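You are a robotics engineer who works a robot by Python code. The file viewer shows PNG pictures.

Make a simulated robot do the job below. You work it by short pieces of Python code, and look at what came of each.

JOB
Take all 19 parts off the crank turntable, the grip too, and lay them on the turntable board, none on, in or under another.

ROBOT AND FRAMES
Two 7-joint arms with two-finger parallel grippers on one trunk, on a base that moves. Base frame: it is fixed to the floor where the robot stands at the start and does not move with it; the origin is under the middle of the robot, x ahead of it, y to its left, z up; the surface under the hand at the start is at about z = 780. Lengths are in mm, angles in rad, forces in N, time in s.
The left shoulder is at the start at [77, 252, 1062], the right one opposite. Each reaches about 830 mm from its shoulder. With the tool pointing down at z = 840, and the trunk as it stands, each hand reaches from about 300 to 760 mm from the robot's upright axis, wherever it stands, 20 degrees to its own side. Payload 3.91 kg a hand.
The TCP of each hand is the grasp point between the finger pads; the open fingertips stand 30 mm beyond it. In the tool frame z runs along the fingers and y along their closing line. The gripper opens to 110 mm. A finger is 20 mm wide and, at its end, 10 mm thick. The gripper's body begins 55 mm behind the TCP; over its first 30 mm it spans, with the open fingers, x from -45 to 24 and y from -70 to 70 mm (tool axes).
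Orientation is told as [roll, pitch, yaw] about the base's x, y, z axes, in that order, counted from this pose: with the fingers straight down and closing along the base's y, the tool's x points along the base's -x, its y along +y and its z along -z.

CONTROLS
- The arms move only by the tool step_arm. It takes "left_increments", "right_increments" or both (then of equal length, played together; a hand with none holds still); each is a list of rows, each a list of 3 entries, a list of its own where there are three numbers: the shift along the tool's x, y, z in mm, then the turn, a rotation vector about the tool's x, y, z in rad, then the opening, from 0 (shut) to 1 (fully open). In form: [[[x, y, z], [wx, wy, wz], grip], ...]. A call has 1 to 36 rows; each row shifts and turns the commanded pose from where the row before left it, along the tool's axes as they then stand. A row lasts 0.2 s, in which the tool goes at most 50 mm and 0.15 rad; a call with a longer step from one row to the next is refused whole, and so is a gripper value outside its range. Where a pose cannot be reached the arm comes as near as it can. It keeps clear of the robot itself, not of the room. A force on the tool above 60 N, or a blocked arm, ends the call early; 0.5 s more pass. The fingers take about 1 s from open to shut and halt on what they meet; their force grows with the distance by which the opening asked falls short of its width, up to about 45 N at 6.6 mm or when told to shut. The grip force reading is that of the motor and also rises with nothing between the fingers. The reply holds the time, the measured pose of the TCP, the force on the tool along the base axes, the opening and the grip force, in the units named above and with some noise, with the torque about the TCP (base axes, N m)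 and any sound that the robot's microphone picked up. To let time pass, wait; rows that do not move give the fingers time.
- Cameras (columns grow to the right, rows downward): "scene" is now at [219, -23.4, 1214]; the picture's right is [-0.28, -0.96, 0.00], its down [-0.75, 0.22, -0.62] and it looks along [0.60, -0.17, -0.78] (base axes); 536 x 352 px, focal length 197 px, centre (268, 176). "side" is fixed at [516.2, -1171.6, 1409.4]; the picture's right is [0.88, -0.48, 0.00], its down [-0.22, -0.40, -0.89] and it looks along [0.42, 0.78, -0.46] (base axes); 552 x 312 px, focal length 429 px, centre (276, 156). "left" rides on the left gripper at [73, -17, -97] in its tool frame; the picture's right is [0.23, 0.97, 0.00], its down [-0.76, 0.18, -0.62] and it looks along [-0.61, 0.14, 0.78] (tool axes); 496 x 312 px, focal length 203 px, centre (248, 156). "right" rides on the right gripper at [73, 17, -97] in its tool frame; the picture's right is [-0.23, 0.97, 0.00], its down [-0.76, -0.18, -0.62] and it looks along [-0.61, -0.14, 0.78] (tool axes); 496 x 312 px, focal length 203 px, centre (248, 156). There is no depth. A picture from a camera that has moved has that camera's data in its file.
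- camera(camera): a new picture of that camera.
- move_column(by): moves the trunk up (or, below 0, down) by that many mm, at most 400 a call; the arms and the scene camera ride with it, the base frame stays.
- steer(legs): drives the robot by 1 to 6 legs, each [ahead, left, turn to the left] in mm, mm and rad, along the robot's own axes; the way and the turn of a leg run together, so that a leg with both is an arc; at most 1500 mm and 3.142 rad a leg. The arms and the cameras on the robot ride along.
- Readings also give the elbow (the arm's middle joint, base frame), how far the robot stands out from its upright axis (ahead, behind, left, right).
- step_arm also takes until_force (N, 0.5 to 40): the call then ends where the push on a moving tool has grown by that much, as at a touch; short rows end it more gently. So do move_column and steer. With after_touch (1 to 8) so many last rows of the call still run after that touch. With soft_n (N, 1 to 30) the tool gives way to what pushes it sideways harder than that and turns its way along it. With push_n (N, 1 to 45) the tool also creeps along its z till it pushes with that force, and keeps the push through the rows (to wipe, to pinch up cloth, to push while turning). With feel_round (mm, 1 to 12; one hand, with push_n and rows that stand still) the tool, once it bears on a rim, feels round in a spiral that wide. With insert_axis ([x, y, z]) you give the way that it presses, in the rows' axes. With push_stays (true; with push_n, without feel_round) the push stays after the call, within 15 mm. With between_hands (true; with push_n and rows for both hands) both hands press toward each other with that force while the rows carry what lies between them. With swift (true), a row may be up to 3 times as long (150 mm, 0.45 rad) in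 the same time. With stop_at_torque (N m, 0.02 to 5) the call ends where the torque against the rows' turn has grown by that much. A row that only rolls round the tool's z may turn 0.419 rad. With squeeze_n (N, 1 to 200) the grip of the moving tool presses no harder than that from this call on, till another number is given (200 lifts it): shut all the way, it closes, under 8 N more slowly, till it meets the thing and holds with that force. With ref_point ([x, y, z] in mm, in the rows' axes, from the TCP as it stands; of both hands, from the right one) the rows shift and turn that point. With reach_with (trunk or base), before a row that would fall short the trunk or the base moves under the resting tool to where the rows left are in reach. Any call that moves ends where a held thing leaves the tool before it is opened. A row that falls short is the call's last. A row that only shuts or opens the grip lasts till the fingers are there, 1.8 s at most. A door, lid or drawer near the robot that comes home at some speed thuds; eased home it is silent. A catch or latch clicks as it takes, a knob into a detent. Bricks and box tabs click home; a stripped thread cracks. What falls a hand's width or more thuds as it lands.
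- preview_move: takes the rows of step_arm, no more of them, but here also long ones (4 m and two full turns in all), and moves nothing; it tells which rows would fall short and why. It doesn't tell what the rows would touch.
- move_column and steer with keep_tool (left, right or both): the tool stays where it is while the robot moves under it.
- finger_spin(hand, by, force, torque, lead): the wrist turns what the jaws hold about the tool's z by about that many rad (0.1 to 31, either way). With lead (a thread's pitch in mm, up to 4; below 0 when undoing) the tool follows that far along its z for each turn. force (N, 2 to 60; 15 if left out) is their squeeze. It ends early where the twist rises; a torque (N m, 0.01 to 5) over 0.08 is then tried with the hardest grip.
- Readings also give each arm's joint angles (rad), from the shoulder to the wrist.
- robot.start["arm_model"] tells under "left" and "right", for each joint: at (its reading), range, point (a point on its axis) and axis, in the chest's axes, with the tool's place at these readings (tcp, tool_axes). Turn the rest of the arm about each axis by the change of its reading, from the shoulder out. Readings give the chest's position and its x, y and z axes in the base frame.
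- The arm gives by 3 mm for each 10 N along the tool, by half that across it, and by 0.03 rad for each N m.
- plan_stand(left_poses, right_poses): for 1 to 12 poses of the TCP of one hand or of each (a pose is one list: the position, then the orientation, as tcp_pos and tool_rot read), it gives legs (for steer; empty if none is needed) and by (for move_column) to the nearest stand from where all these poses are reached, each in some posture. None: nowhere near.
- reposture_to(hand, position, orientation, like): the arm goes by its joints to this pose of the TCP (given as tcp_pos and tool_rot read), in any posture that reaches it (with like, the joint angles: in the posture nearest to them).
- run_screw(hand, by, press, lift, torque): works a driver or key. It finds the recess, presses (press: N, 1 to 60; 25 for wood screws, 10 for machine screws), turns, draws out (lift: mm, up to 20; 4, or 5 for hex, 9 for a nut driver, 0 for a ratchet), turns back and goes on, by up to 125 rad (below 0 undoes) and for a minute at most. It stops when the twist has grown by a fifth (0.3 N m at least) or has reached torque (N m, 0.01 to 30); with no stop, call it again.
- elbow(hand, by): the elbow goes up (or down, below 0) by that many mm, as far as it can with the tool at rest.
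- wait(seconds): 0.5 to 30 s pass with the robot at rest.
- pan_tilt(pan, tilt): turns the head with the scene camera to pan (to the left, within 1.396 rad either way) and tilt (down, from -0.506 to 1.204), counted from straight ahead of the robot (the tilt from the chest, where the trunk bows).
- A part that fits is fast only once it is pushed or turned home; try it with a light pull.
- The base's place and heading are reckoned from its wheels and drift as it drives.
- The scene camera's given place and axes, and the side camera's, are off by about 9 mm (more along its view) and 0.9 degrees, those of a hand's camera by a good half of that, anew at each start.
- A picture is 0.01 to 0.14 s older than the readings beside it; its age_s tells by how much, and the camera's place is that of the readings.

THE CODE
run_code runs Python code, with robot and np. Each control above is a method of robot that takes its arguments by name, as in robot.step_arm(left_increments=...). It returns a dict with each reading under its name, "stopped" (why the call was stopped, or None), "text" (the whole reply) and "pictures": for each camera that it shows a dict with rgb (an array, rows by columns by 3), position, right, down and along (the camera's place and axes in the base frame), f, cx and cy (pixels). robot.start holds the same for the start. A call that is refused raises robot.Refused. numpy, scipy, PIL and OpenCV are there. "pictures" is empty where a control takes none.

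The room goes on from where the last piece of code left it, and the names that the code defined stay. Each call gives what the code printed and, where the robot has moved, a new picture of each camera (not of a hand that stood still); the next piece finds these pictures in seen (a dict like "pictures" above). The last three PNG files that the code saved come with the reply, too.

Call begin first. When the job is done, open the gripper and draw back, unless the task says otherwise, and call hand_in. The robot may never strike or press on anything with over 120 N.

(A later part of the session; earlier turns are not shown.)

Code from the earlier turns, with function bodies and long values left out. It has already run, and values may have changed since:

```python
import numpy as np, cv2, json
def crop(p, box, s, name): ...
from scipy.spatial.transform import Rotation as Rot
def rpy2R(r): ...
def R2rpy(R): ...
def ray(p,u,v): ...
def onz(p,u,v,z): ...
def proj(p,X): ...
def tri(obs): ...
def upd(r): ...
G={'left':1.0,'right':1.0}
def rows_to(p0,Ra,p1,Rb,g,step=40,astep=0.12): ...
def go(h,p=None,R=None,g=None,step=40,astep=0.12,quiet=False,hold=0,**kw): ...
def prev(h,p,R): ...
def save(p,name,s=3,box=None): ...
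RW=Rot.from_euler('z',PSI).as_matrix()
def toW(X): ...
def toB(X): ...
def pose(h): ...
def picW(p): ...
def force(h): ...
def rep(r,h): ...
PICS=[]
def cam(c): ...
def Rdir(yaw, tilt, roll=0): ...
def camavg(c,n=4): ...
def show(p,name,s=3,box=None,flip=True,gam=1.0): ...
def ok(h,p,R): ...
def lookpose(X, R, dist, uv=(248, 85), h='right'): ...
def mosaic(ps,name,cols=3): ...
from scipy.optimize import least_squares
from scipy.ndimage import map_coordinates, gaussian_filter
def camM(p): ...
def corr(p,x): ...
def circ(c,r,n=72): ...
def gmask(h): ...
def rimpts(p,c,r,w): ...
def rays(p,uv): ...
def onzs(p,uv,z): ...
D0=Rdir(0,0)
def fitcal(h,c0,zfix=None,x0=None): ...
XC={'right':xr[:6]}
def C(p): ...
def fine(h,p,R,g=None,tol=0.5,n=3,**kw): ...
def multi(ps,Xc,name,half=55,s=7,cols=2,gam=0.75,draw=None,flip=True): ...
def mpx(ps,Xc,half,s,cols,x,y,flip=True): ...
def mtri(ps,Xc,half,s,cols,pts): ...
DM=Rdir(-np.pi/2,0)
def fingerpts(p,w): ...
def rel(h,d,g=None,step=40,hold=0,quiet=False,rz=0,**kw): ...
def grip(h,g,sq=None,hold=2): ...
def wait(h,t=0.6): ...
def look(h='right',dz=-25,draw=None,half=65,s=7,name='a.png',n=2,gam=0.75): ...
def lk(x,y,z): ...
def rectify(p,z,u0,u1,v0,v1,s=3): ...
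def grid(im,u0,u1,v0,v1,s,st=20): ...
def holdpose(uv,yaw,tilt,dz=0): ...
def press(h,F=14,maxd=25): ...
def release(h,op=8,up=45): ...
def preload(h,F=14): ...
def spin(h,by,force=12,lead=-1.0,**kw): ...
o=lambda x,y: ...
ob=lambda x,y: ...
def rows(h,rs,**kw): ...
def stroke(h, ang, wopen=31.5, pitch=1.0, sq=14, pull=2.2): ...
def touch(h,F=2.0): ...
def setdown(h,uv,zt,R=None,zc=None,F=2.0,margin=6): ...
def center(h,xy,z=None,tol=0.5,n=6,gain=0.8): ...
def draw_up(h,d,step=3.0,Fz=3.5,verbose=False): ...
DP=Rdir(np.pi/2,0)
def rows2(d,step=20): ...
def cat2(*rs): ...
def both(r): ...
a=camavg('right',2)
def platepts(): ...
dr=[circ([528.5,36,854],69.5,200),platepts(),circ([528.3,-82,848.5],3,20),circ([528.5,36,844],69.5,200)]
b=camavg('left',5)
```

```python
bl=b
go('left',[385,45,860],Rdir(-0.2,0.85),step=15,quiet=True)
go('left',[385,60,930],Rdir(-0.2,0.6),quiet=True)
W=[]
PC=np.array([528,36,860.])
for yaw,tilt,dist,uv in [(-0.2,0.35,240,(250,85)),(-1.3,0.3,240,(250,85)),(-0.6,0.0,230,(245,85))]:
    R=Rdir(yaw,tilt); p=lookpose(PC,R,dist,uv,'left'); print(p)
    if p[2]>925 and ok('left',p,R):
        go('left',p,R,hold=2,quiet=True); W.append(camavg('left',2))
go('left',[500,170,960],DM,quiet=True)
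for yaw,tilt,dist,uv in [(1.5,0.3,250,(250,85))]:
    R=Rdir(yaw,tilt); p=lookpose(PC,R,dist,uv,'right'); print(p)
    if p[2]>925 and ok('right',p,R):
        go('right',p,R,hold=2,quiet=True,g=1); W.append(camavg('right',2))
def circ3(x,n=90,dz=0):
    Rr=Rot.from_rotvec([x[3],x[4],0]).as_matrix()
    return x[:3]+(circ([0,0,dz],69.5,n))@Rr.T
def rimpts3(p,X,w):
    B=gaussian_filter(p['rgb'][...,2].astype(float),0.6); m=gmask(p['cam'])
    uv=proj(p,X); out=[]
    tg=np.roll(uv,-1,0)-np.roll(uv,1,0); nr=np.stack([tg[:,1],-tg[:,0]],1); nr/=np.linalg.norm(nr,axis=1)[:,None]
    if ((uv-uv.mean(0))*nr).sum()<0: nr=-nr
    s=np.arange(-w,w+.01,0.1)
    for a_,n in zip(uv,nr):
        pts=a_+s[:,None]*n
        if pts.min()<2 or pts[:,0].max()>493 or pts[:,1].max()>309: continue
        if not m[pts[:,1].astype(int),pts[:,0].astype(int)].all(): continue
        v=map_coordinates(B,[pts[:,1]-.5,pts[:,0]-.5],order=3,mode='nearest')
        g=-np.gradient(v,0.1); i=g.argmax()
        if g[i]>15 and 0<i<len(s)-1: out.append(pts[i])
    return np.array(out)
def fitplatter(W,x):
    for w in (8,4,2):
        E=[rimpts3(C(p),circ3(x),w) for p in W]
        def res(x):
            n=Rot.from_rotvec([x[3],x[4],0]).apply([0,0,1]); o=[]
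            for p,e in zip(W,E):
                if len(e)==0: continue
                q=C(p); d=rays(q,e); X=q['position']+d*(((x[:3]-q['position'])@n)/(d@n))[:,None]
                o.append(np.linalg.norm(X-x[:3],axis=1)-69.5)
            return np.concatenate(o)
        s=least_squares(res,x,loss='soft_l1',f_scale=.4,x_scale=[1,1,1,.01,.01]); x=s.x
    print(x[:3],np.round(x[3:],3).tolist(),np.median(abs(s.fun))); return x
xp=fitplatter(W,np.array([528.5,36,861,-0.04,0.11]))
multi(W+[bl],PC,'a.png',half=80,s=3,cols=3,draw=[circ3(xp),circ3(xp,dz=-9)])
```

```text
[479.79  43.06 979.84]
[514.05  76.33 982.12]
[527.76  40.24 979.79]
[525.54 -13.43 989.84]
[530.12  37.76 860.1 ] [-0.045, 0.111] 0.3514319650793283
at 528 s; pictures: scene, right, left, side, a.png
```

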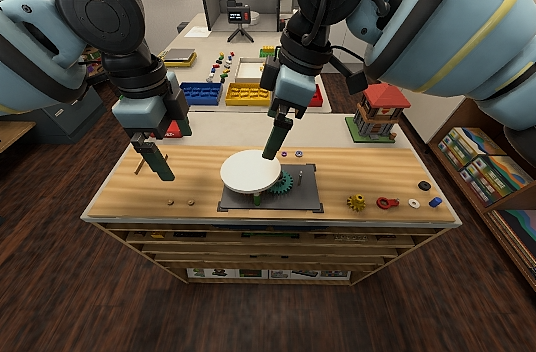

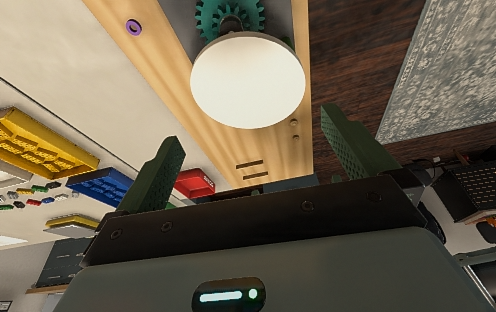

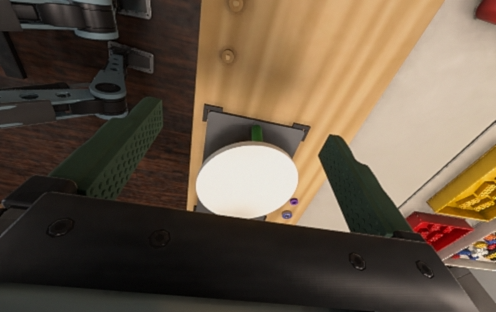

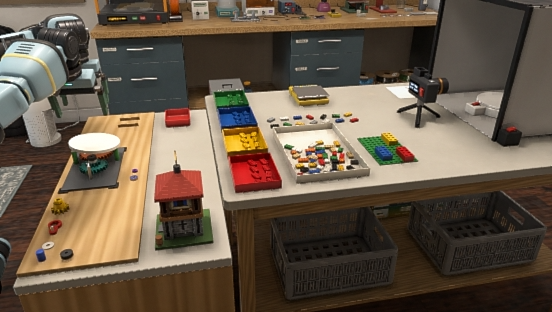

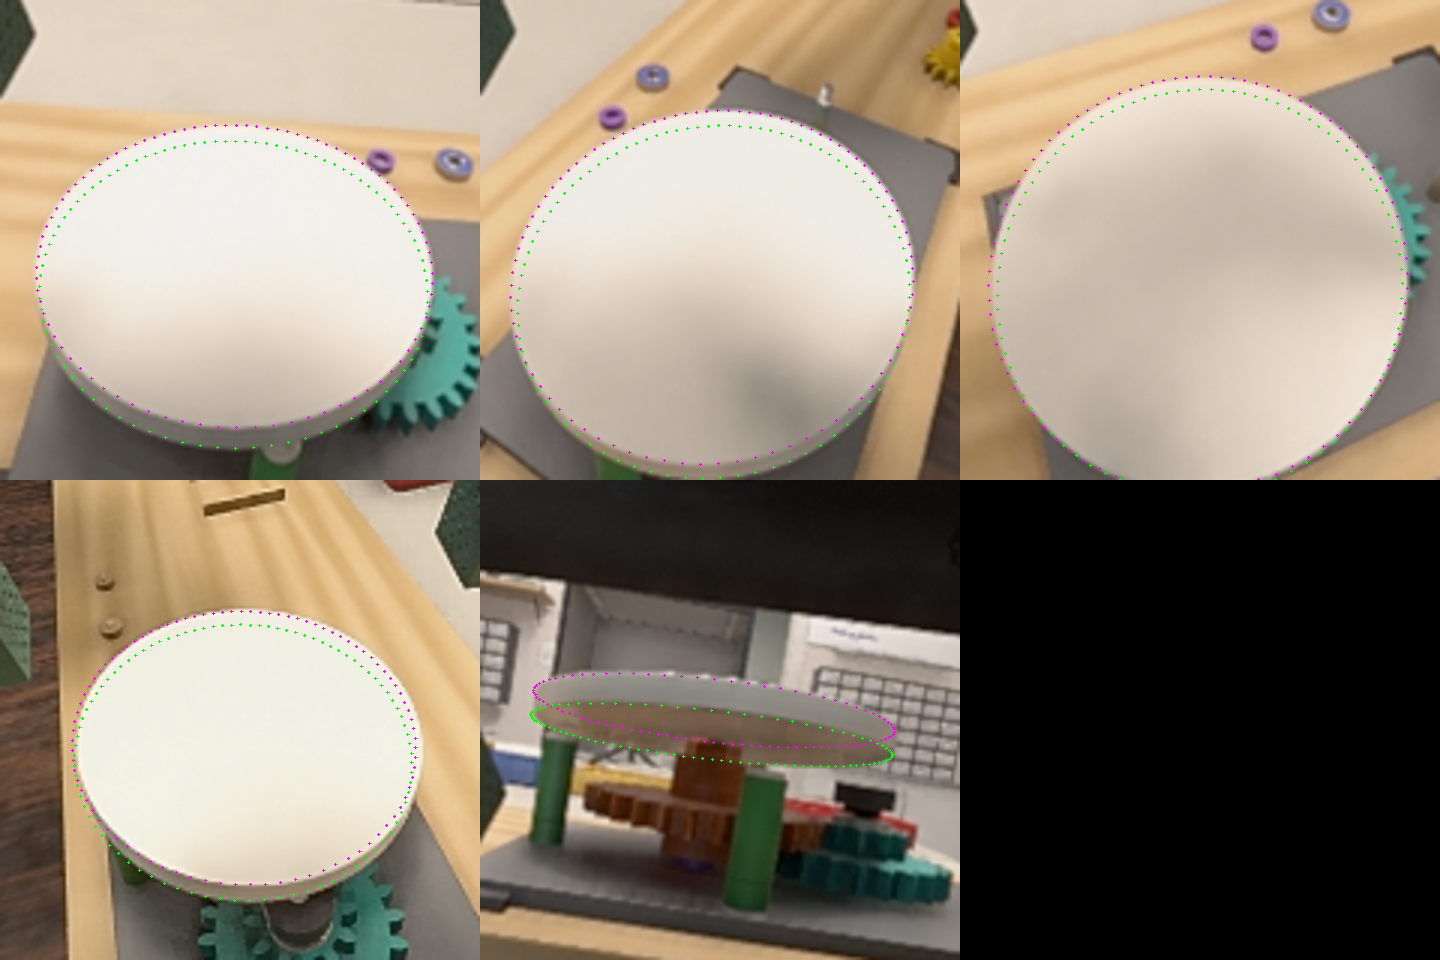

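```python
r=upd(robot.steer(legs=[[0,-110,0]])); print(r['stopped'],r['robot x, y, heading']); both(r)
W=[camavg('right',2)]
go('right',[525,-120,960],DP,g=50/110,quiet=True)
for yaw,tilt,dist,uv in [(-0.5,0.35,240,(250,85)),(-1.3,0.3,240,(250,85)),(-1.0,0.0,230,(245,85))]:
    R=Rdir(yaw,tilt); p=lookpose(PC,R,dist,uv,'left'); print(p)
    if p[2]>925 and ok('left',p,R):
        go('left',p,R,hold=2,quiet=True); W.append(camavg('left',2))
go('left',[528,160,950],DM,g=50/110,quiet=True)
R=Rdir(1.5,0.2); p=lookpose(PC,R,240,(250,85),'right')
if ok('right',p,R): go('right',p,R,g=1,hold=2,quiet=True); W.append(camavg('right',2))
xp=fitplatter(W[1:],xp)
multi(W,PC,'a.png',half=110,s=2,cols=3,draw=[circ3(xp),platepts()])
go('right',[528,-60,950],DP,g=50/110)
```

```text
None [30.1, 92.9, -0.299]
left pos [499.7  61.6 959. ] rot [-0.0, -0.002, -1.57] F [-0.5  0.6  0. ] T [-0.01 -0.   -0.01] w 110.0 gf 0.1 stop: None 
right pos [ 524.3 -123.5  990.5] rot [0.0, -0.3, 1.502] F [-0.4 -0.   0.4] T [-0.    0.01 -0.01] w 109.8 gf 0.0 stop: None 
[484.03  56.99 979.84]
[514.05  76.33 982.12]
[529.43  40.   979.79]
[530.99  36.68 859.84] [-0.044, 0.111] 0.36022097161060884
right pos [528.8 -58.5 951. ] rot [-0.006, 0.001, 1.577] F [-0.5  0.1 -0.7] T [0.01 0.02 0.02] w 49.9 gf 0.1 stop: None
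at 541 s; pictures: scene, right, left, side, a.png
```

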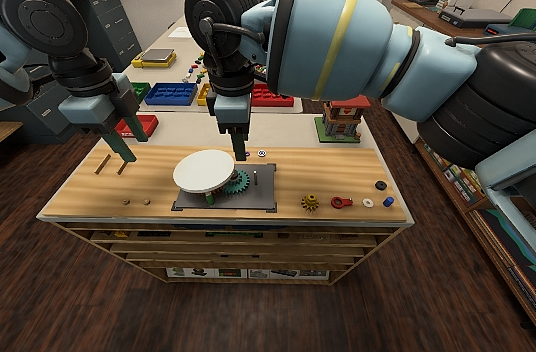

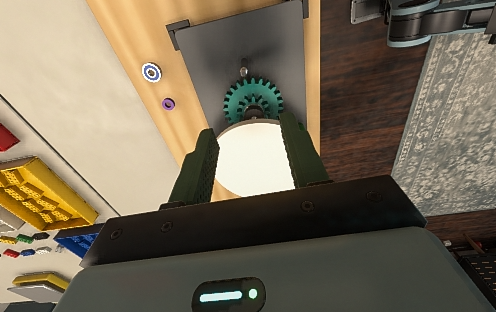

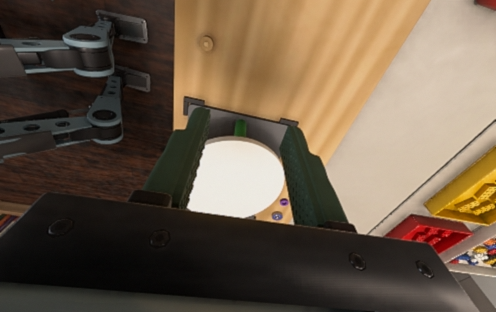

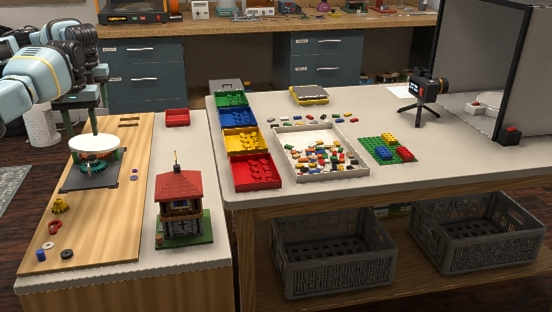

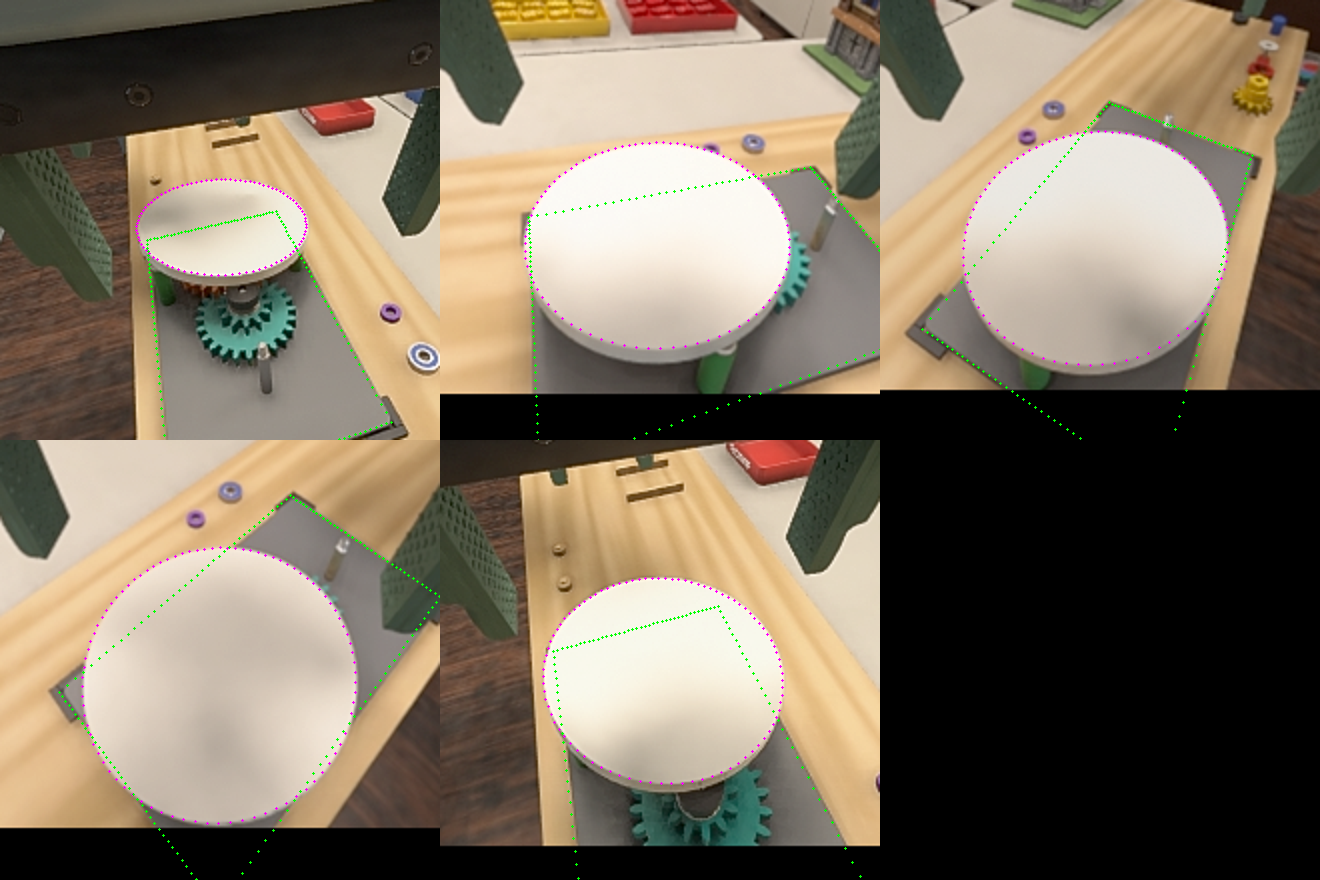

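```python
Rt=Rot.from_rotvec([xp[3],xp[4],0]).as_matrix(); cP=xp[:3].copy()
def hp(sg,gap,up=0): return cP+Rt@np.array([0,sg*(74.85+gap),21.0+up])
go('right',hp(-1,4,35),Rt@DP,quiet=True); go('left',hp(1,4,35),Rt@DM,quiet=True)
go('right',hp(-1,4,14),Rt@DP,step=8,hold=2); go('left',hp(1,4,14),Rt@DM,step=8,hold=2)
print(robot.preview_move(**cat2(rows2([0,0,20]),rows2([67,-272,0]),rows2([0,0,-95])))['text'])
for h,sg in(('right',-1),('left',1)):
    r=rel(h,hp(sg,4)-pose(h)[0],step=2,until_force=3,hold=1)
    print(Rt.T@(pose(h)[0]-cP))
a=camavg('right',2); b=camavg('left',2)
multi([a],hp(-1,0,-25),'a.png',half=65,s=6,cols=1,draw=[circ3(xp,200),circ3(xp,200,-9)])
multi([b],hp(1,0,-25),'b.png',half=70,s=6,cols=1,draw=[circ3(xp,200),circ3(xp,200,-9)])
```

```text
right pos [537.3 -42.7 897.7] rot [0.116, 0.038, 1.57] F [-0.1  0.6  0.3] T [ 0.03  0.01 -0.01] w 49.9 gf 0.1 stop: None 
left pos [532.4 117.5 890.9] rot [-0.111, -0.043, -1.573] F [ 0.   0.  -0.1] T [0.   0.   0.04] w 50.2 gf 0.0 stop: None 
every row is in reach
right pos [532.8 -39.5 883.3] rot [0.116, 0.038, 1.569] F [-0.4 -0.9  0. ] T [0. 0. 0.] w 49.9 gf 0.1 stop: None 
[ -0.6  -77.14  20.11]
left pos [531.1 115.1 876.4] rot [-0.111, -0.043, -1.573] F [-0.4  0.1  0. ] T [-0.06  0.03 -0.02] w 50.2 gf 0.1 stop: None 
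[-1.93 77.59 19.92]
at 549 s; pictures: scene, right, left, side, a.png, b.png
```

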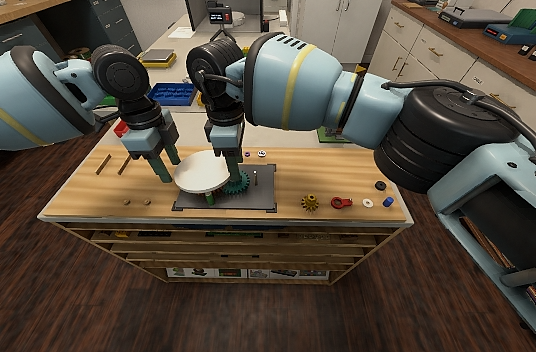

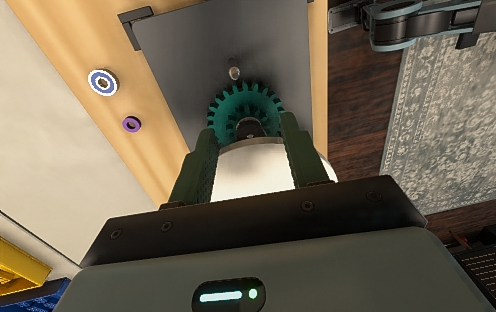

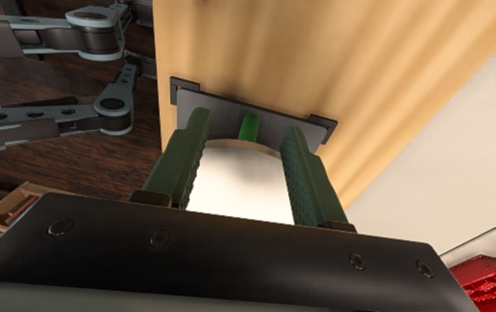

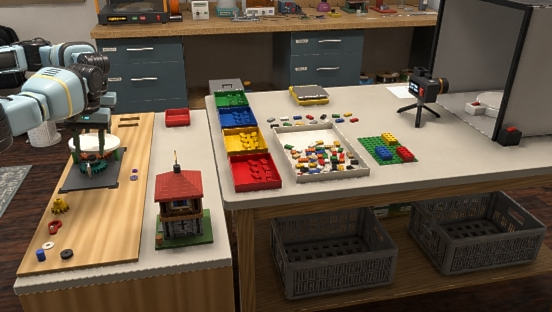

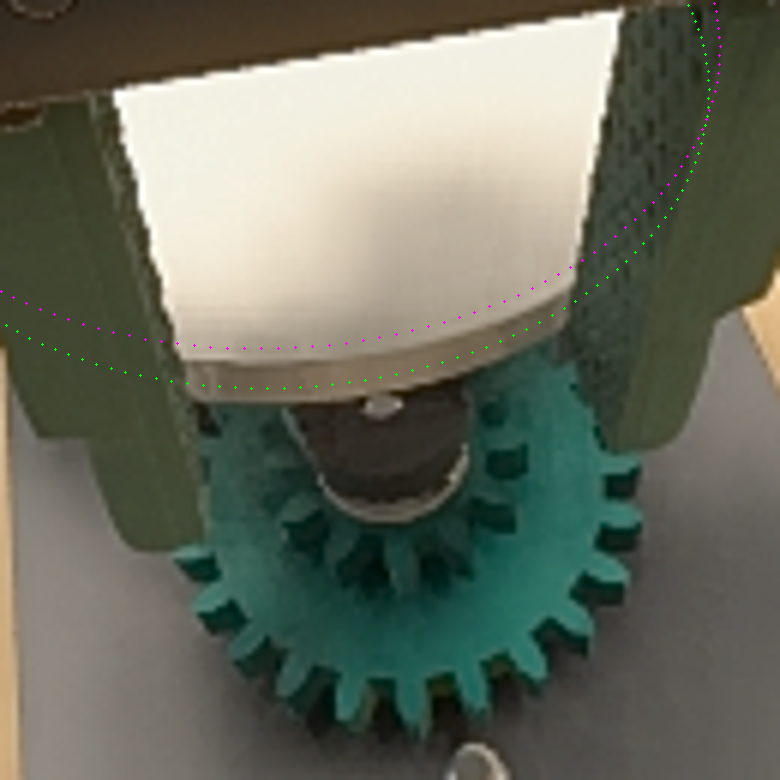

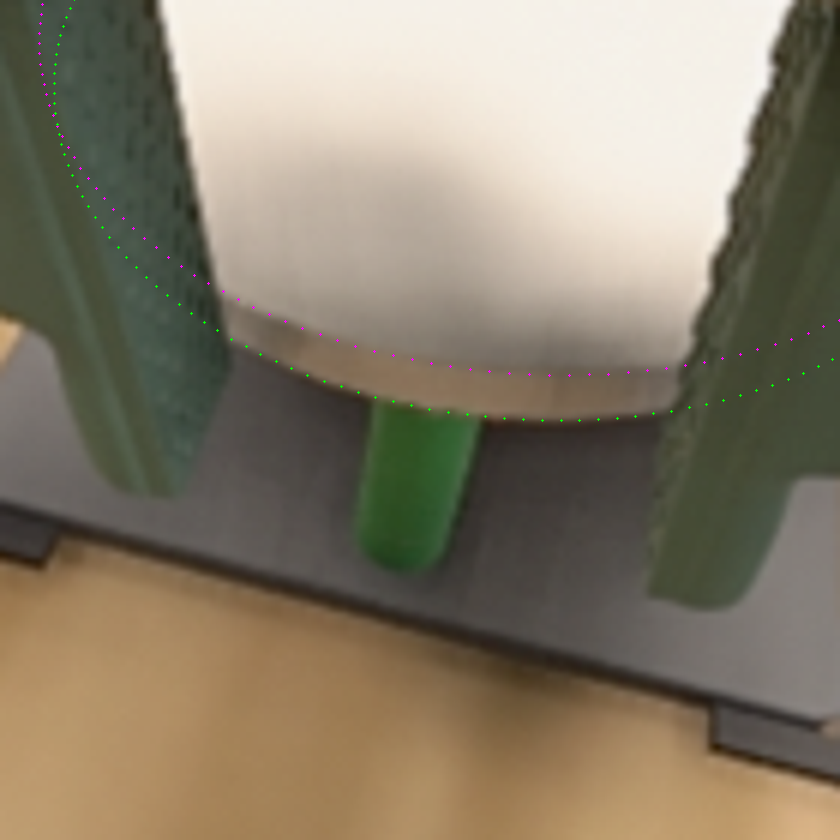

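```python
def refp():
    pl,_=pose('left'); pr,Rr=pose('right')
    mid=(pl+pr)/2+Rr[:,2]*25
    return (Rr.T@(mid-pr)).tolist()
def hold2(n): return {h+'_increments':[[[0,0,0],[0,0,0],float(G[h])]]*n for h in('left','right')}
def carry(rs,F=12,**kw):
    r=upd(robot.step_arm(**rs,push_n=F,between_hands=True,ref_point=refp(),**kw)); both(r)
    print('gap',np.linalg.norm(pose('left')[0]-pose('right')[0]).round(1)); return r
r=carry(hold2(10))
print(r['text'][:300])
r=upd(robot.wait(seconds=0.6)); both(r)
```

```text
left pos [531.7 112.3 877.2] rot [-0.11, -0.031, -1.558] F [ 2.  11.6 -0.3] T [ 0.26 -0.08  0.26] w 50.4 gf 1.1 stop: None 
right pos [533.6 -36.2 883.4] rot [0.116, 0.055, 1.568] F [ -1.2 -12.5   2.7] T [-0.3   0.02 -0.01] w 49.9 gf 0.6 stop: None 
gap 148.7
time: 550.9
left_tcp_pos: [603.9, 158.4, 877.2]
left_tool_rot: [-0.11, -0.031, -1.841]
left_contact_force: [5.2, 10.6, -0.3]
left_mean force: [3.85, 8.67, -0.27]
left_torque: [0.23, -0.15, 0.26]
left_gripper_width: 50.4
left_grip_force: 1.1
left_joint angles: [2.039, 0.756, -1.44, 1.67, 1.616, -1.68
left pos [531.7 112.5 877.2] rot [-0.11, -0.031, -1.558] F [ 0.9 11.3 -0.3] T [ 0.3  -0.05  0.24] w 50.4 gf 1.1 stop: None 
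right pos [533.7 -36.1 883.5] rot [0.116, 0.057, 1.566] F [ -1.4 -13.7   1.8] T [-0.31  0.02  0.02] w 49.9 gf 0.2 stop: None
at 552 s; pictures: scene, right, left, side
```

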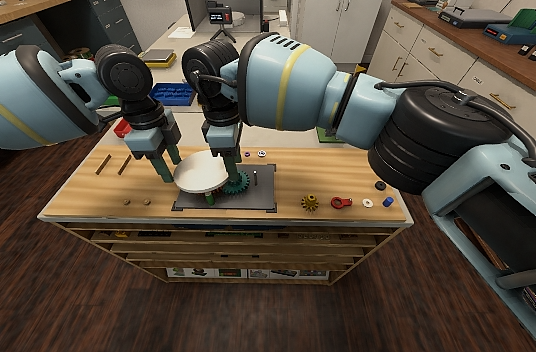

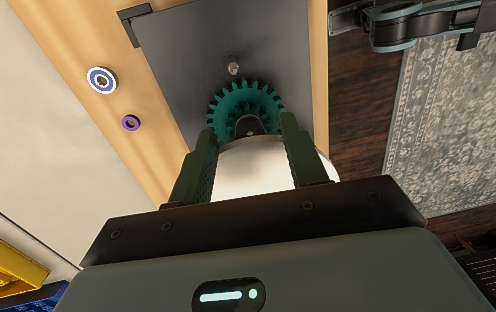

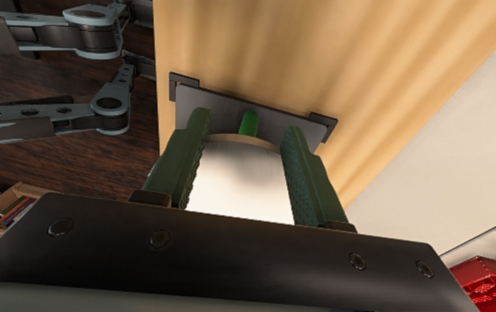

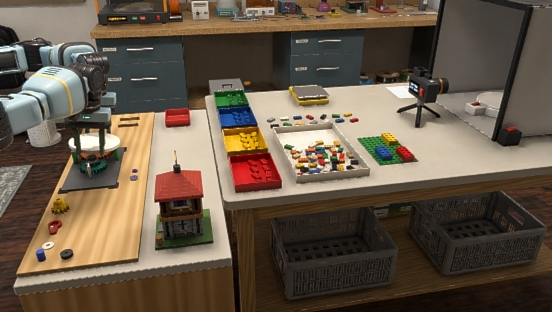

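```python
rs=hold2(6); _,Rl=pose('left')
rs['left_increments']=[[(Rl.T@np.array([0.6,0,0])).tolist(),[0,0,0],float(G['left'])]]*3+rs['left_increments'][:3]
r=carry(rs,F=14)
r=carry(cat2(rows2([0,0,6],1.0),hold2(3)),F=14)
r=upd(robot.wait(seconds=0.8)); print([ (RW.T@np.array(r[h+'_mean force'])).round(1) for h in('left','right')])
a=camavg('right',2); b=camavg('left',2)
multi([a],pose('right')[0]+[0,0,-25],'a.png',half=65,s=6,cols=1)
multi([b],pose('left')[0]+[0,0,-25],'b.png',half=70,s=6,cols=1)
```

```text
left pos [533.3 112.7 876.9] rot [-0.112, -0.027, -1.562] F [ 0.4 13.3 -0.6] T [ 0.35 -0.05  0.14] w 50.4 gf 0.7 stop: None 
right pos [534.2 -36.2 883.2] rot [0.116, 0.058, 1.563] F [ -0.6 -13.4   0.6] T [-0.34  0.06 -0.11] w 49.9 gf 0.5 stop: None 
gap 149.0
left pos [532.6 111.9 880.8] rot [-0.112, -0.024, -1.559] F [ 1.  14.  -1.6] T [ 0.36 -0.02  0.22] w 50.4 gf 0.9 stop: None 
right pos [533.8 -35.8 888.7] rot [0.118, 0.057, 1.564] F [ -0.8 -14.9   0.4] T [-0.31  0.02 -0.09] w 49.9 gf 0.3 stop: None 
gap 147.9
[array([ 0.5, 13.9, -1.2]), array([ -0.5, -13.8,   0.2])]
at 556 s; pictures: scene, right, left, side, a.png, b.png
```

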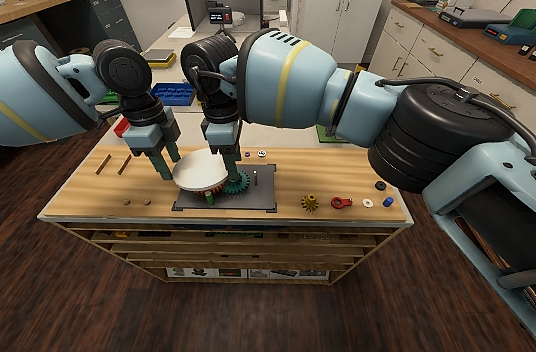

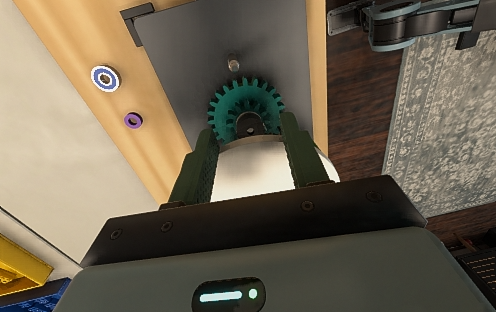

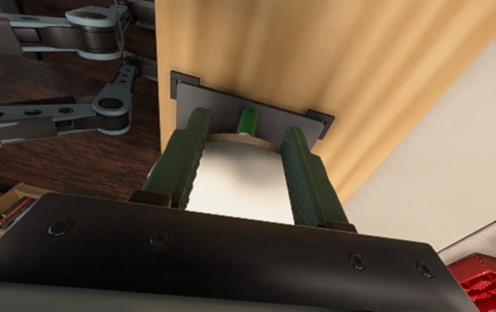

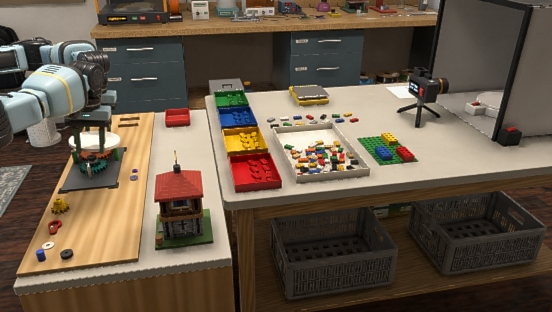

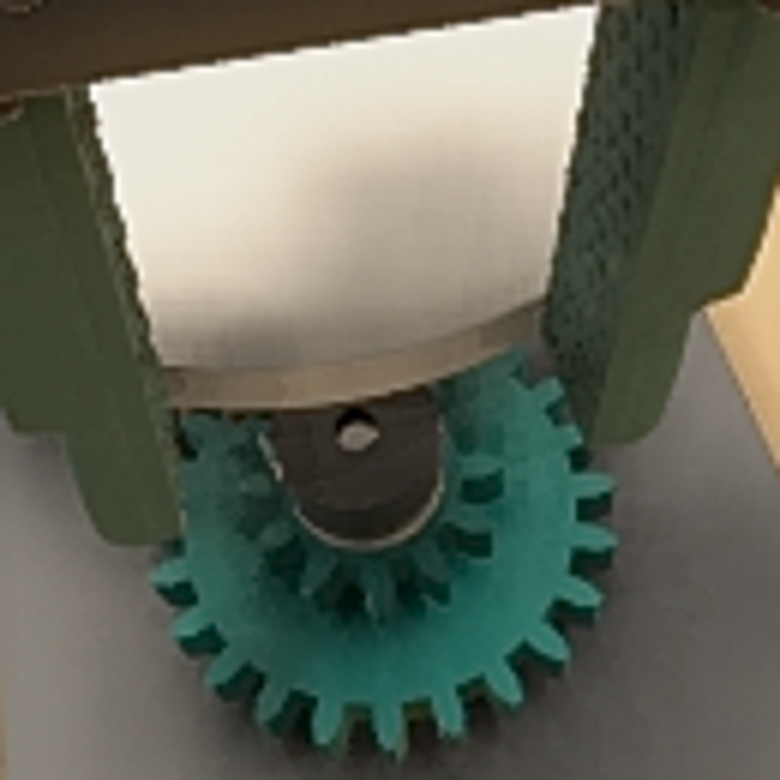

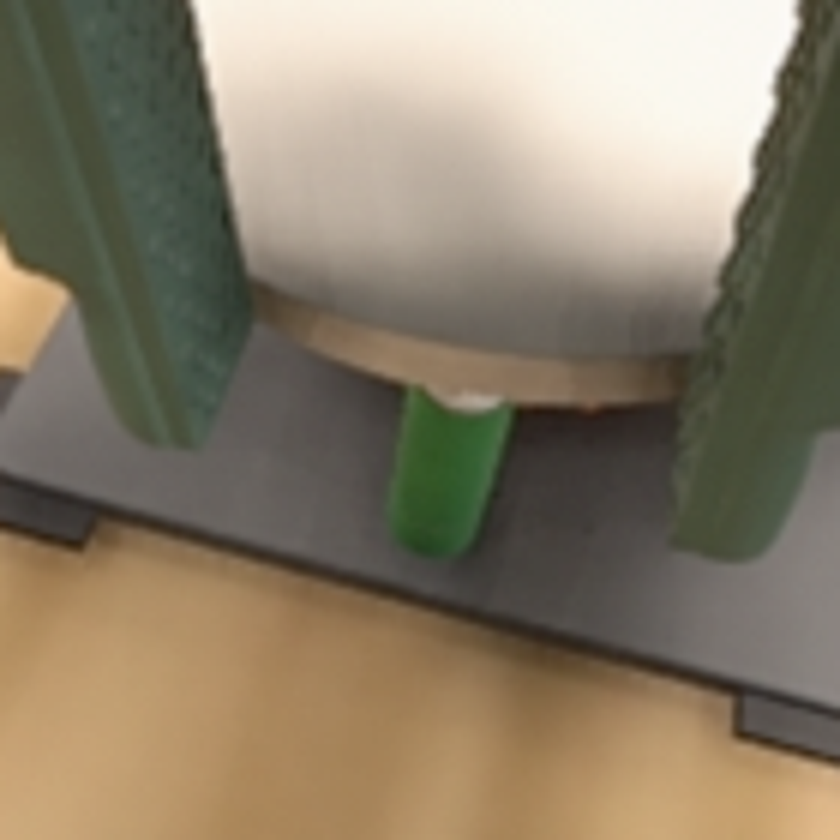

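```python
r=carry(cat2(rows2([0,0,24],3),hold2(2)),F=14)
def rot2(rv,n):
    out={}
    for h in('left','right'):
        _,R=pose(h); out[h+'_increments']=[[[0,0,0],(R.T@np.array(rv)/n).tolist(),float(G[h])]]*n
    return out
r=carry(cat2(rot2([0.012,-0.03,0],3),hold2(3)),F=14)
```

```text
left pos [532.7 111.6 906.3] rot [-0.113, -0.027, -1.565] F [-0.9 13.7 -1. ] T [ 0.38 -0.07  0.08] w 50.4 gf 1.0 stop: None 
right pos [533.7 -35.5 913.3] rot [0.115, 0.059, 1.56] F [  0.9 -14.5  -0.2] T [-0.34 -0.01 -0.16] w 49.8 gf 0.6 stop: None 
gap 147.2
left pos [532.9 111.3 907.6] rot [-0.085, -0.015, -1.565] F [-0.1 13.7 -0.5] T [0.34 0.05 0.04] w 50.4 gf 1.1 stop: None 
right pos [533.  -36.9 911.8] rot [0.085, 0.046, 1.559] F [  1.2 -13.2   0.9] T [-0.37 -0.02 -0.17] w 49.8 gf 0.1 stop: None 
gap 148.3
at 560 s; pictures: scene, right, left, side
```

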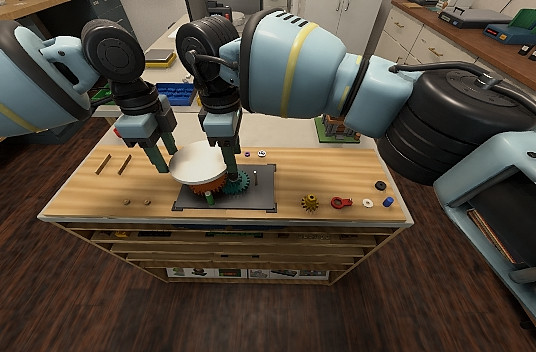

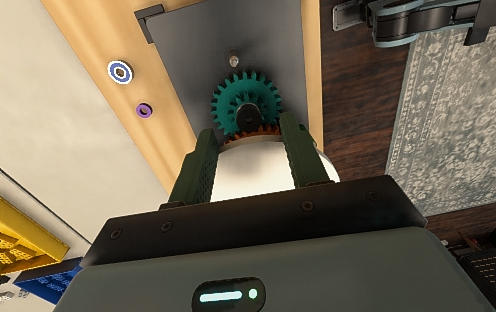

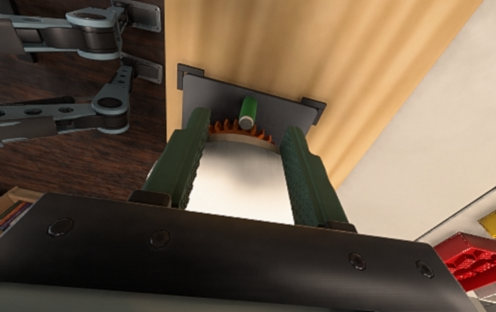

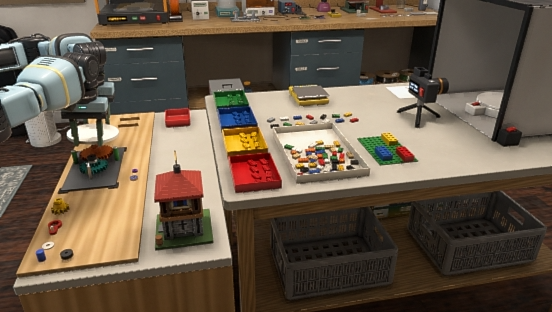

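```python
r=carry(cat2(rot2([0.03,-0.084,0],6),hold2(3)),F=14)
s=cam('scene'); sd=cam('side')
print('tower base',onz(s,318,142,780),onz(s,360,143,780),'board far edge',onz(s,340,148,792))
print('roof',tri([(s,325,108),(sd,155,178)]), tri([(s,368,108),(sd,154,200)]))
pl,_=pose('left'); pr,_=pose('right'); mid=(pl+pr)/2
d=np.array([596,-238,mid[2]])-mid
rs=cat2(rows2(d,12),hold2(2))
t=robot.preview_move(**rs)['text']; print(t)
if 'every row' in t:
    r=carry(rs,F=14)
```

```text
left pos [531.6 111.4 909.8] rot [-0.003, 0.011, -1.567] F [ 0.4 14.8 -0.2] T [ 0.37 -0.06  0.13] w 50.3 gf 0.9 stop: None 
right pos [531.6 -37.4 910.6] rot [-0.002, 0.015, 1.555] F [  0.6 -14.8  -0.8] T [-0.34  0.04 -0.18] w 49.8 gf 0.3 stop: None 
gap 148.7
tower base [ 709.64 -283.09  780.  ] [ 703.13 -419.9   780.  ] board far edge [ 667.74 -342.21  792.  ]
roof (array([ 725.53, -281.22,  898.35]), [array([-0.4, -1. ]), array([-0.7,  1.1])]) (array([ 723.59, -398.56,  905.71]), [array([-1.5, -3.2]), array([-2.9,  4. ])])
every row is in reach
left pos [ 594.8 -196.7  912.3] rot [-0.005, -0.021, -1.573] F [-0.  11.2 -0.6] T [-0.71  0.01 -0.01] w 50.1 gf 0.0 stop: None 
right pos [ 598.7 -281.7  906.7] rot [-0.002, -0.022, 1.562] F [ -0.4 -11.6   0.5] T [ 0.81 -0.03  0.02] w 49.7 gf 0.0 stop: None 
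gap 85.3
at 567 s; pictures: scene, right, left, side
```

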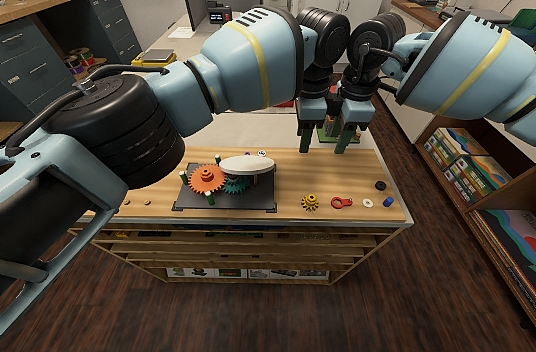

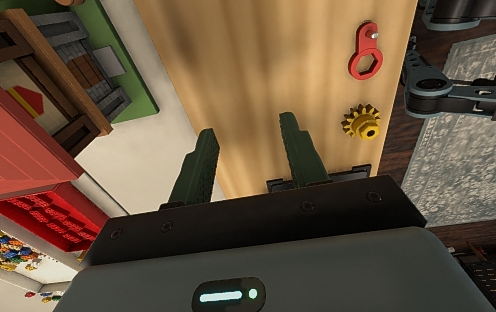

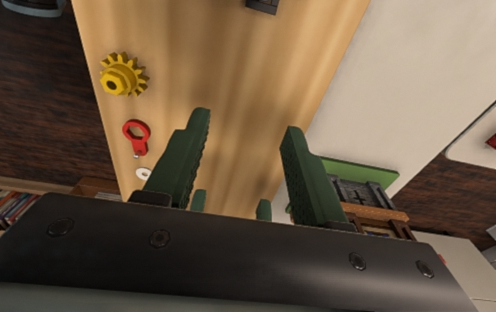

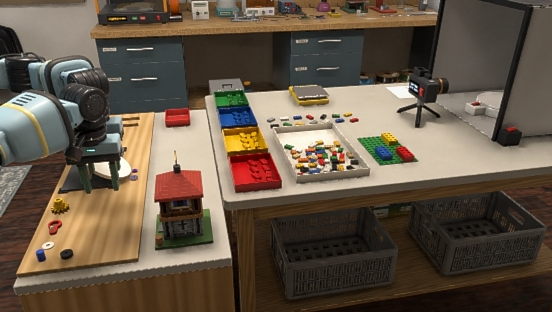

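```python
print(r['text'][-400:])
rs=hold2(4); _,Rl=pose('left'); _,Rr=pose('right')
rs['left_increments']=[[(Rl.T@np.array([0,10,0])).tolist(),[0,0,0],float(G['left'])]]*4
rs['right_increments']=[[(Rr.T@np.array([-5,-5,0])).tolist(),[0,0,0],float(G['right'])]]*4
r=upd(robot.step_arm(**rs)); both(r)
rel('left',[0,0,60],quiet=True); rel('right',[-30,0,50],quiet=True)
go('left',[500,170,990],DM,quiet=True)
s=camavg('scene',3); sd=camavg('side',3)
show(s,'a.png',8,(160,135,310,225),flip=False)
show(sd,'b.png',10,(50,130,160,210),flip=False)
```

```text
a turn about the tool's z of: [2.269, -2.269]
right joints allow a turn about the tool's z of: [0.524, -2.967]
trunk travel left (down, up): [-329.0, 185.0]
robot x, y, heading: [30.0, 92.5, -0.299]
stands out: [658.0, 311.0, 317.0, 456.0]
chest position: [86.6, 76.1, 1074.9]
chest axes: [[0.8104, -0.2475, -0.531], [0.2921, 0.9564, 0.0001], [0.5078, -0.1552, 0.8474]]
head pan, tilt: [0.002, 0.899]
left pos [ 594.4 -158.1  913.5] rot [-0.003, -0.005, -1.576] F [ 0.5 -0.8  0.1] T [ 0.05 -0.03  0.  ] w 50.1 gf 0.1 stop: None 
right pos [ 578.1 -297.7  907.4] rot [-0.003, -0.002, 1.567] F [-0.3 -0.6  0.1] T [0.   0.   0.01] w 49.7 gf 0.0 stop: None
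at 572 s; pictures: scene, right, left, side, a.png, b.png
```

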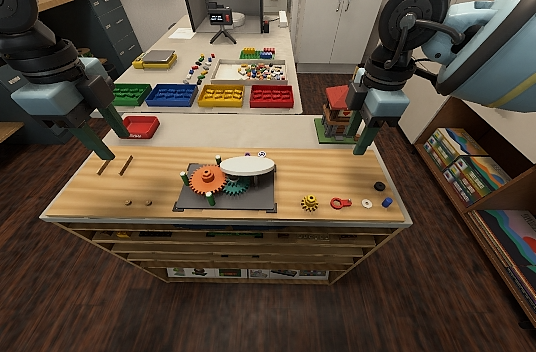

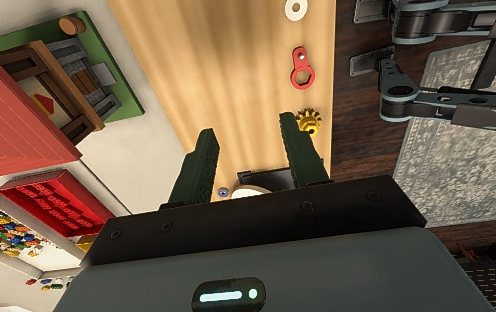

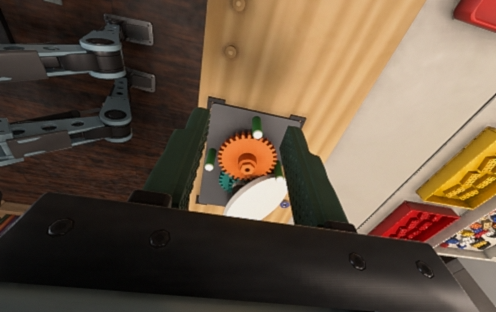

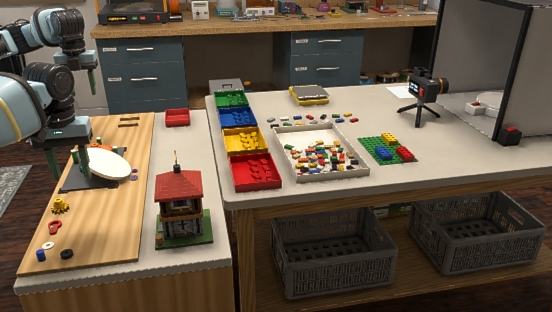

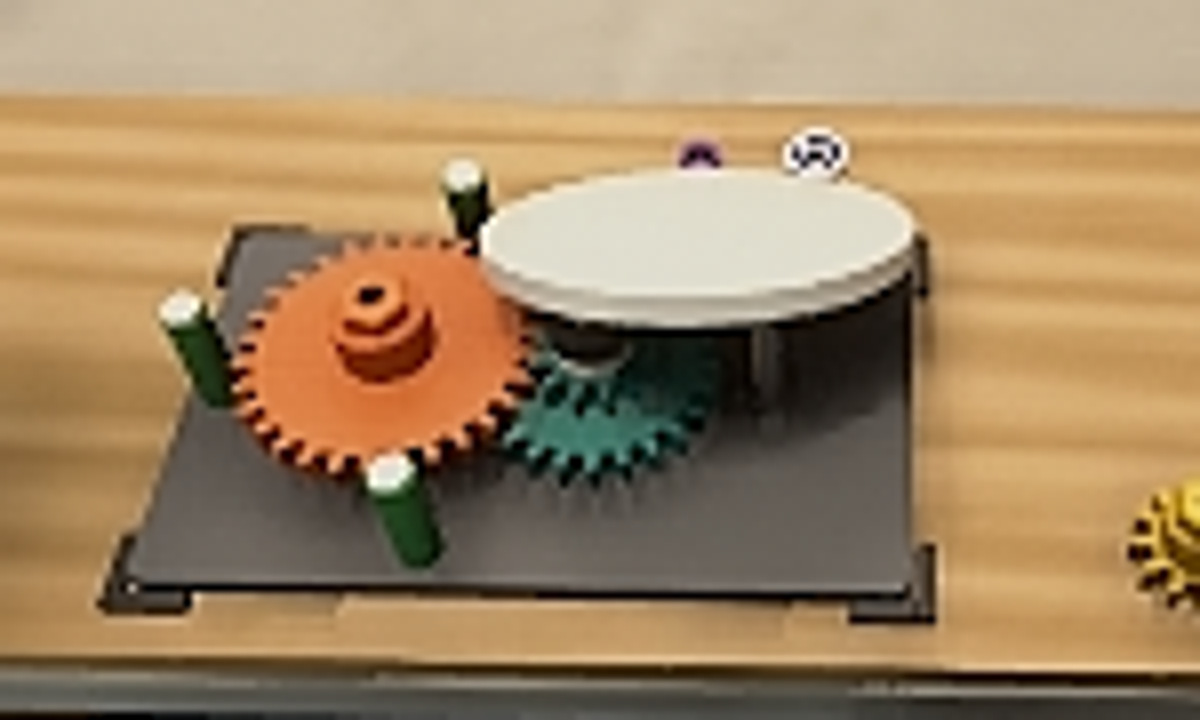

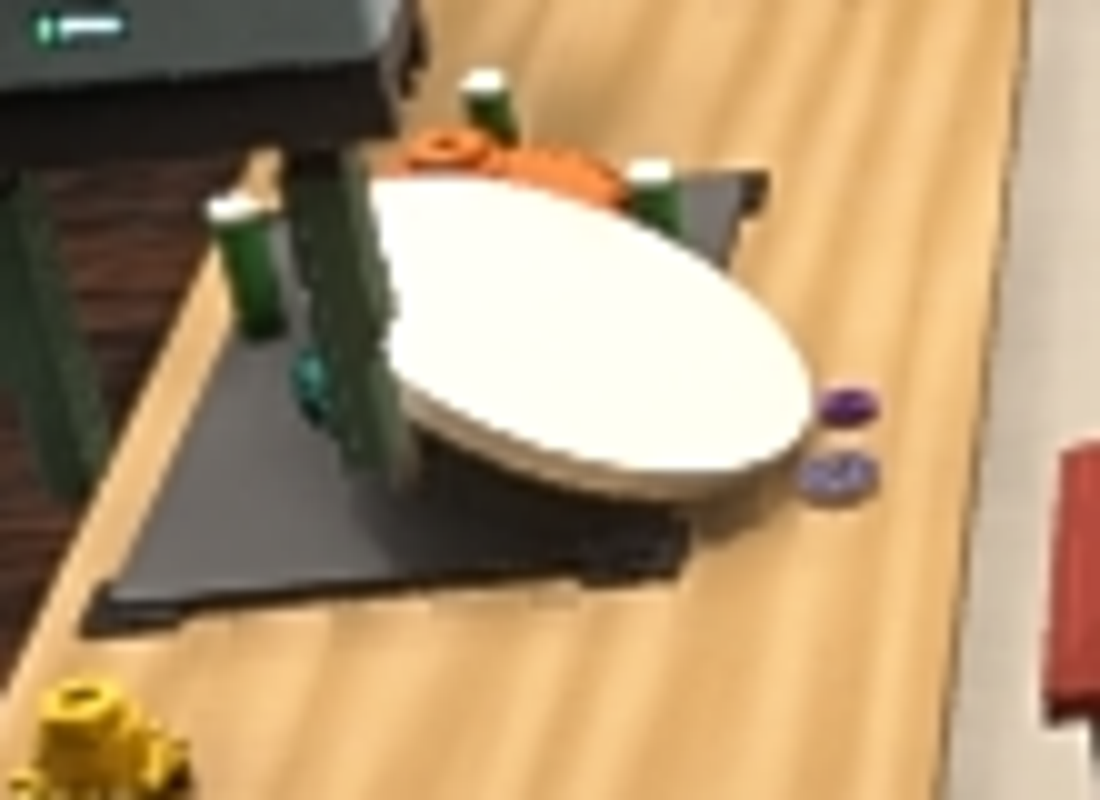

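```python
PC=np.array([570,-60,838.])
W=[]
go('right',[540,-200,975],Rdir(1.5,0),g=1,quiet=True)
for yaw,tilt,dist,uv in [(1.5,0.25,250,(250,85)),(1.5,0.0,260,(250,75)),(2.6,0.0,250,(250,80))]:
    R=Rdir(yaw,tilt); p=lookpose(PC,R,dist,uv,'right'); print(p)
    if p[2]>935 and ok('right',p,R):
        go('right',p,R,hold=2,quiet=True); W.append(camavg('right',2))
go('right',[540,-260,975],Rdir(2.6,0),quiet=True)
for yaw,tilt,dist,uv in [(-1.5,0.25,260,(250,85)),(-0.3,0.0,260,(245,75))]:
    R=Rdir(yaw,tilt); p=lookpose(PC,R,dist,uv,'left'); print(p)
    if p[2]>935 and ok('left',p,R):
        go('left',p,R,g=1,hold=2,quiet=True); W.append(camavg('left',2))
go('left',[480,170,990],D0,quiet=True)
x0=np.array([570,-60,838,0,0.5])
multi(W,PC,'a.png',half=80,s=3,cols=3,draw=[circ3(x0)])
```

```text
[ 568.01 -102.9   970.15]
[572.68 -61.97 989.61]
[574.46 -60.11 978.42]
[562.37 -13.05 978.76]
[569.22 -55.6  989.59]
at 587 s; pictures: scene, right, left, side, a.png
```

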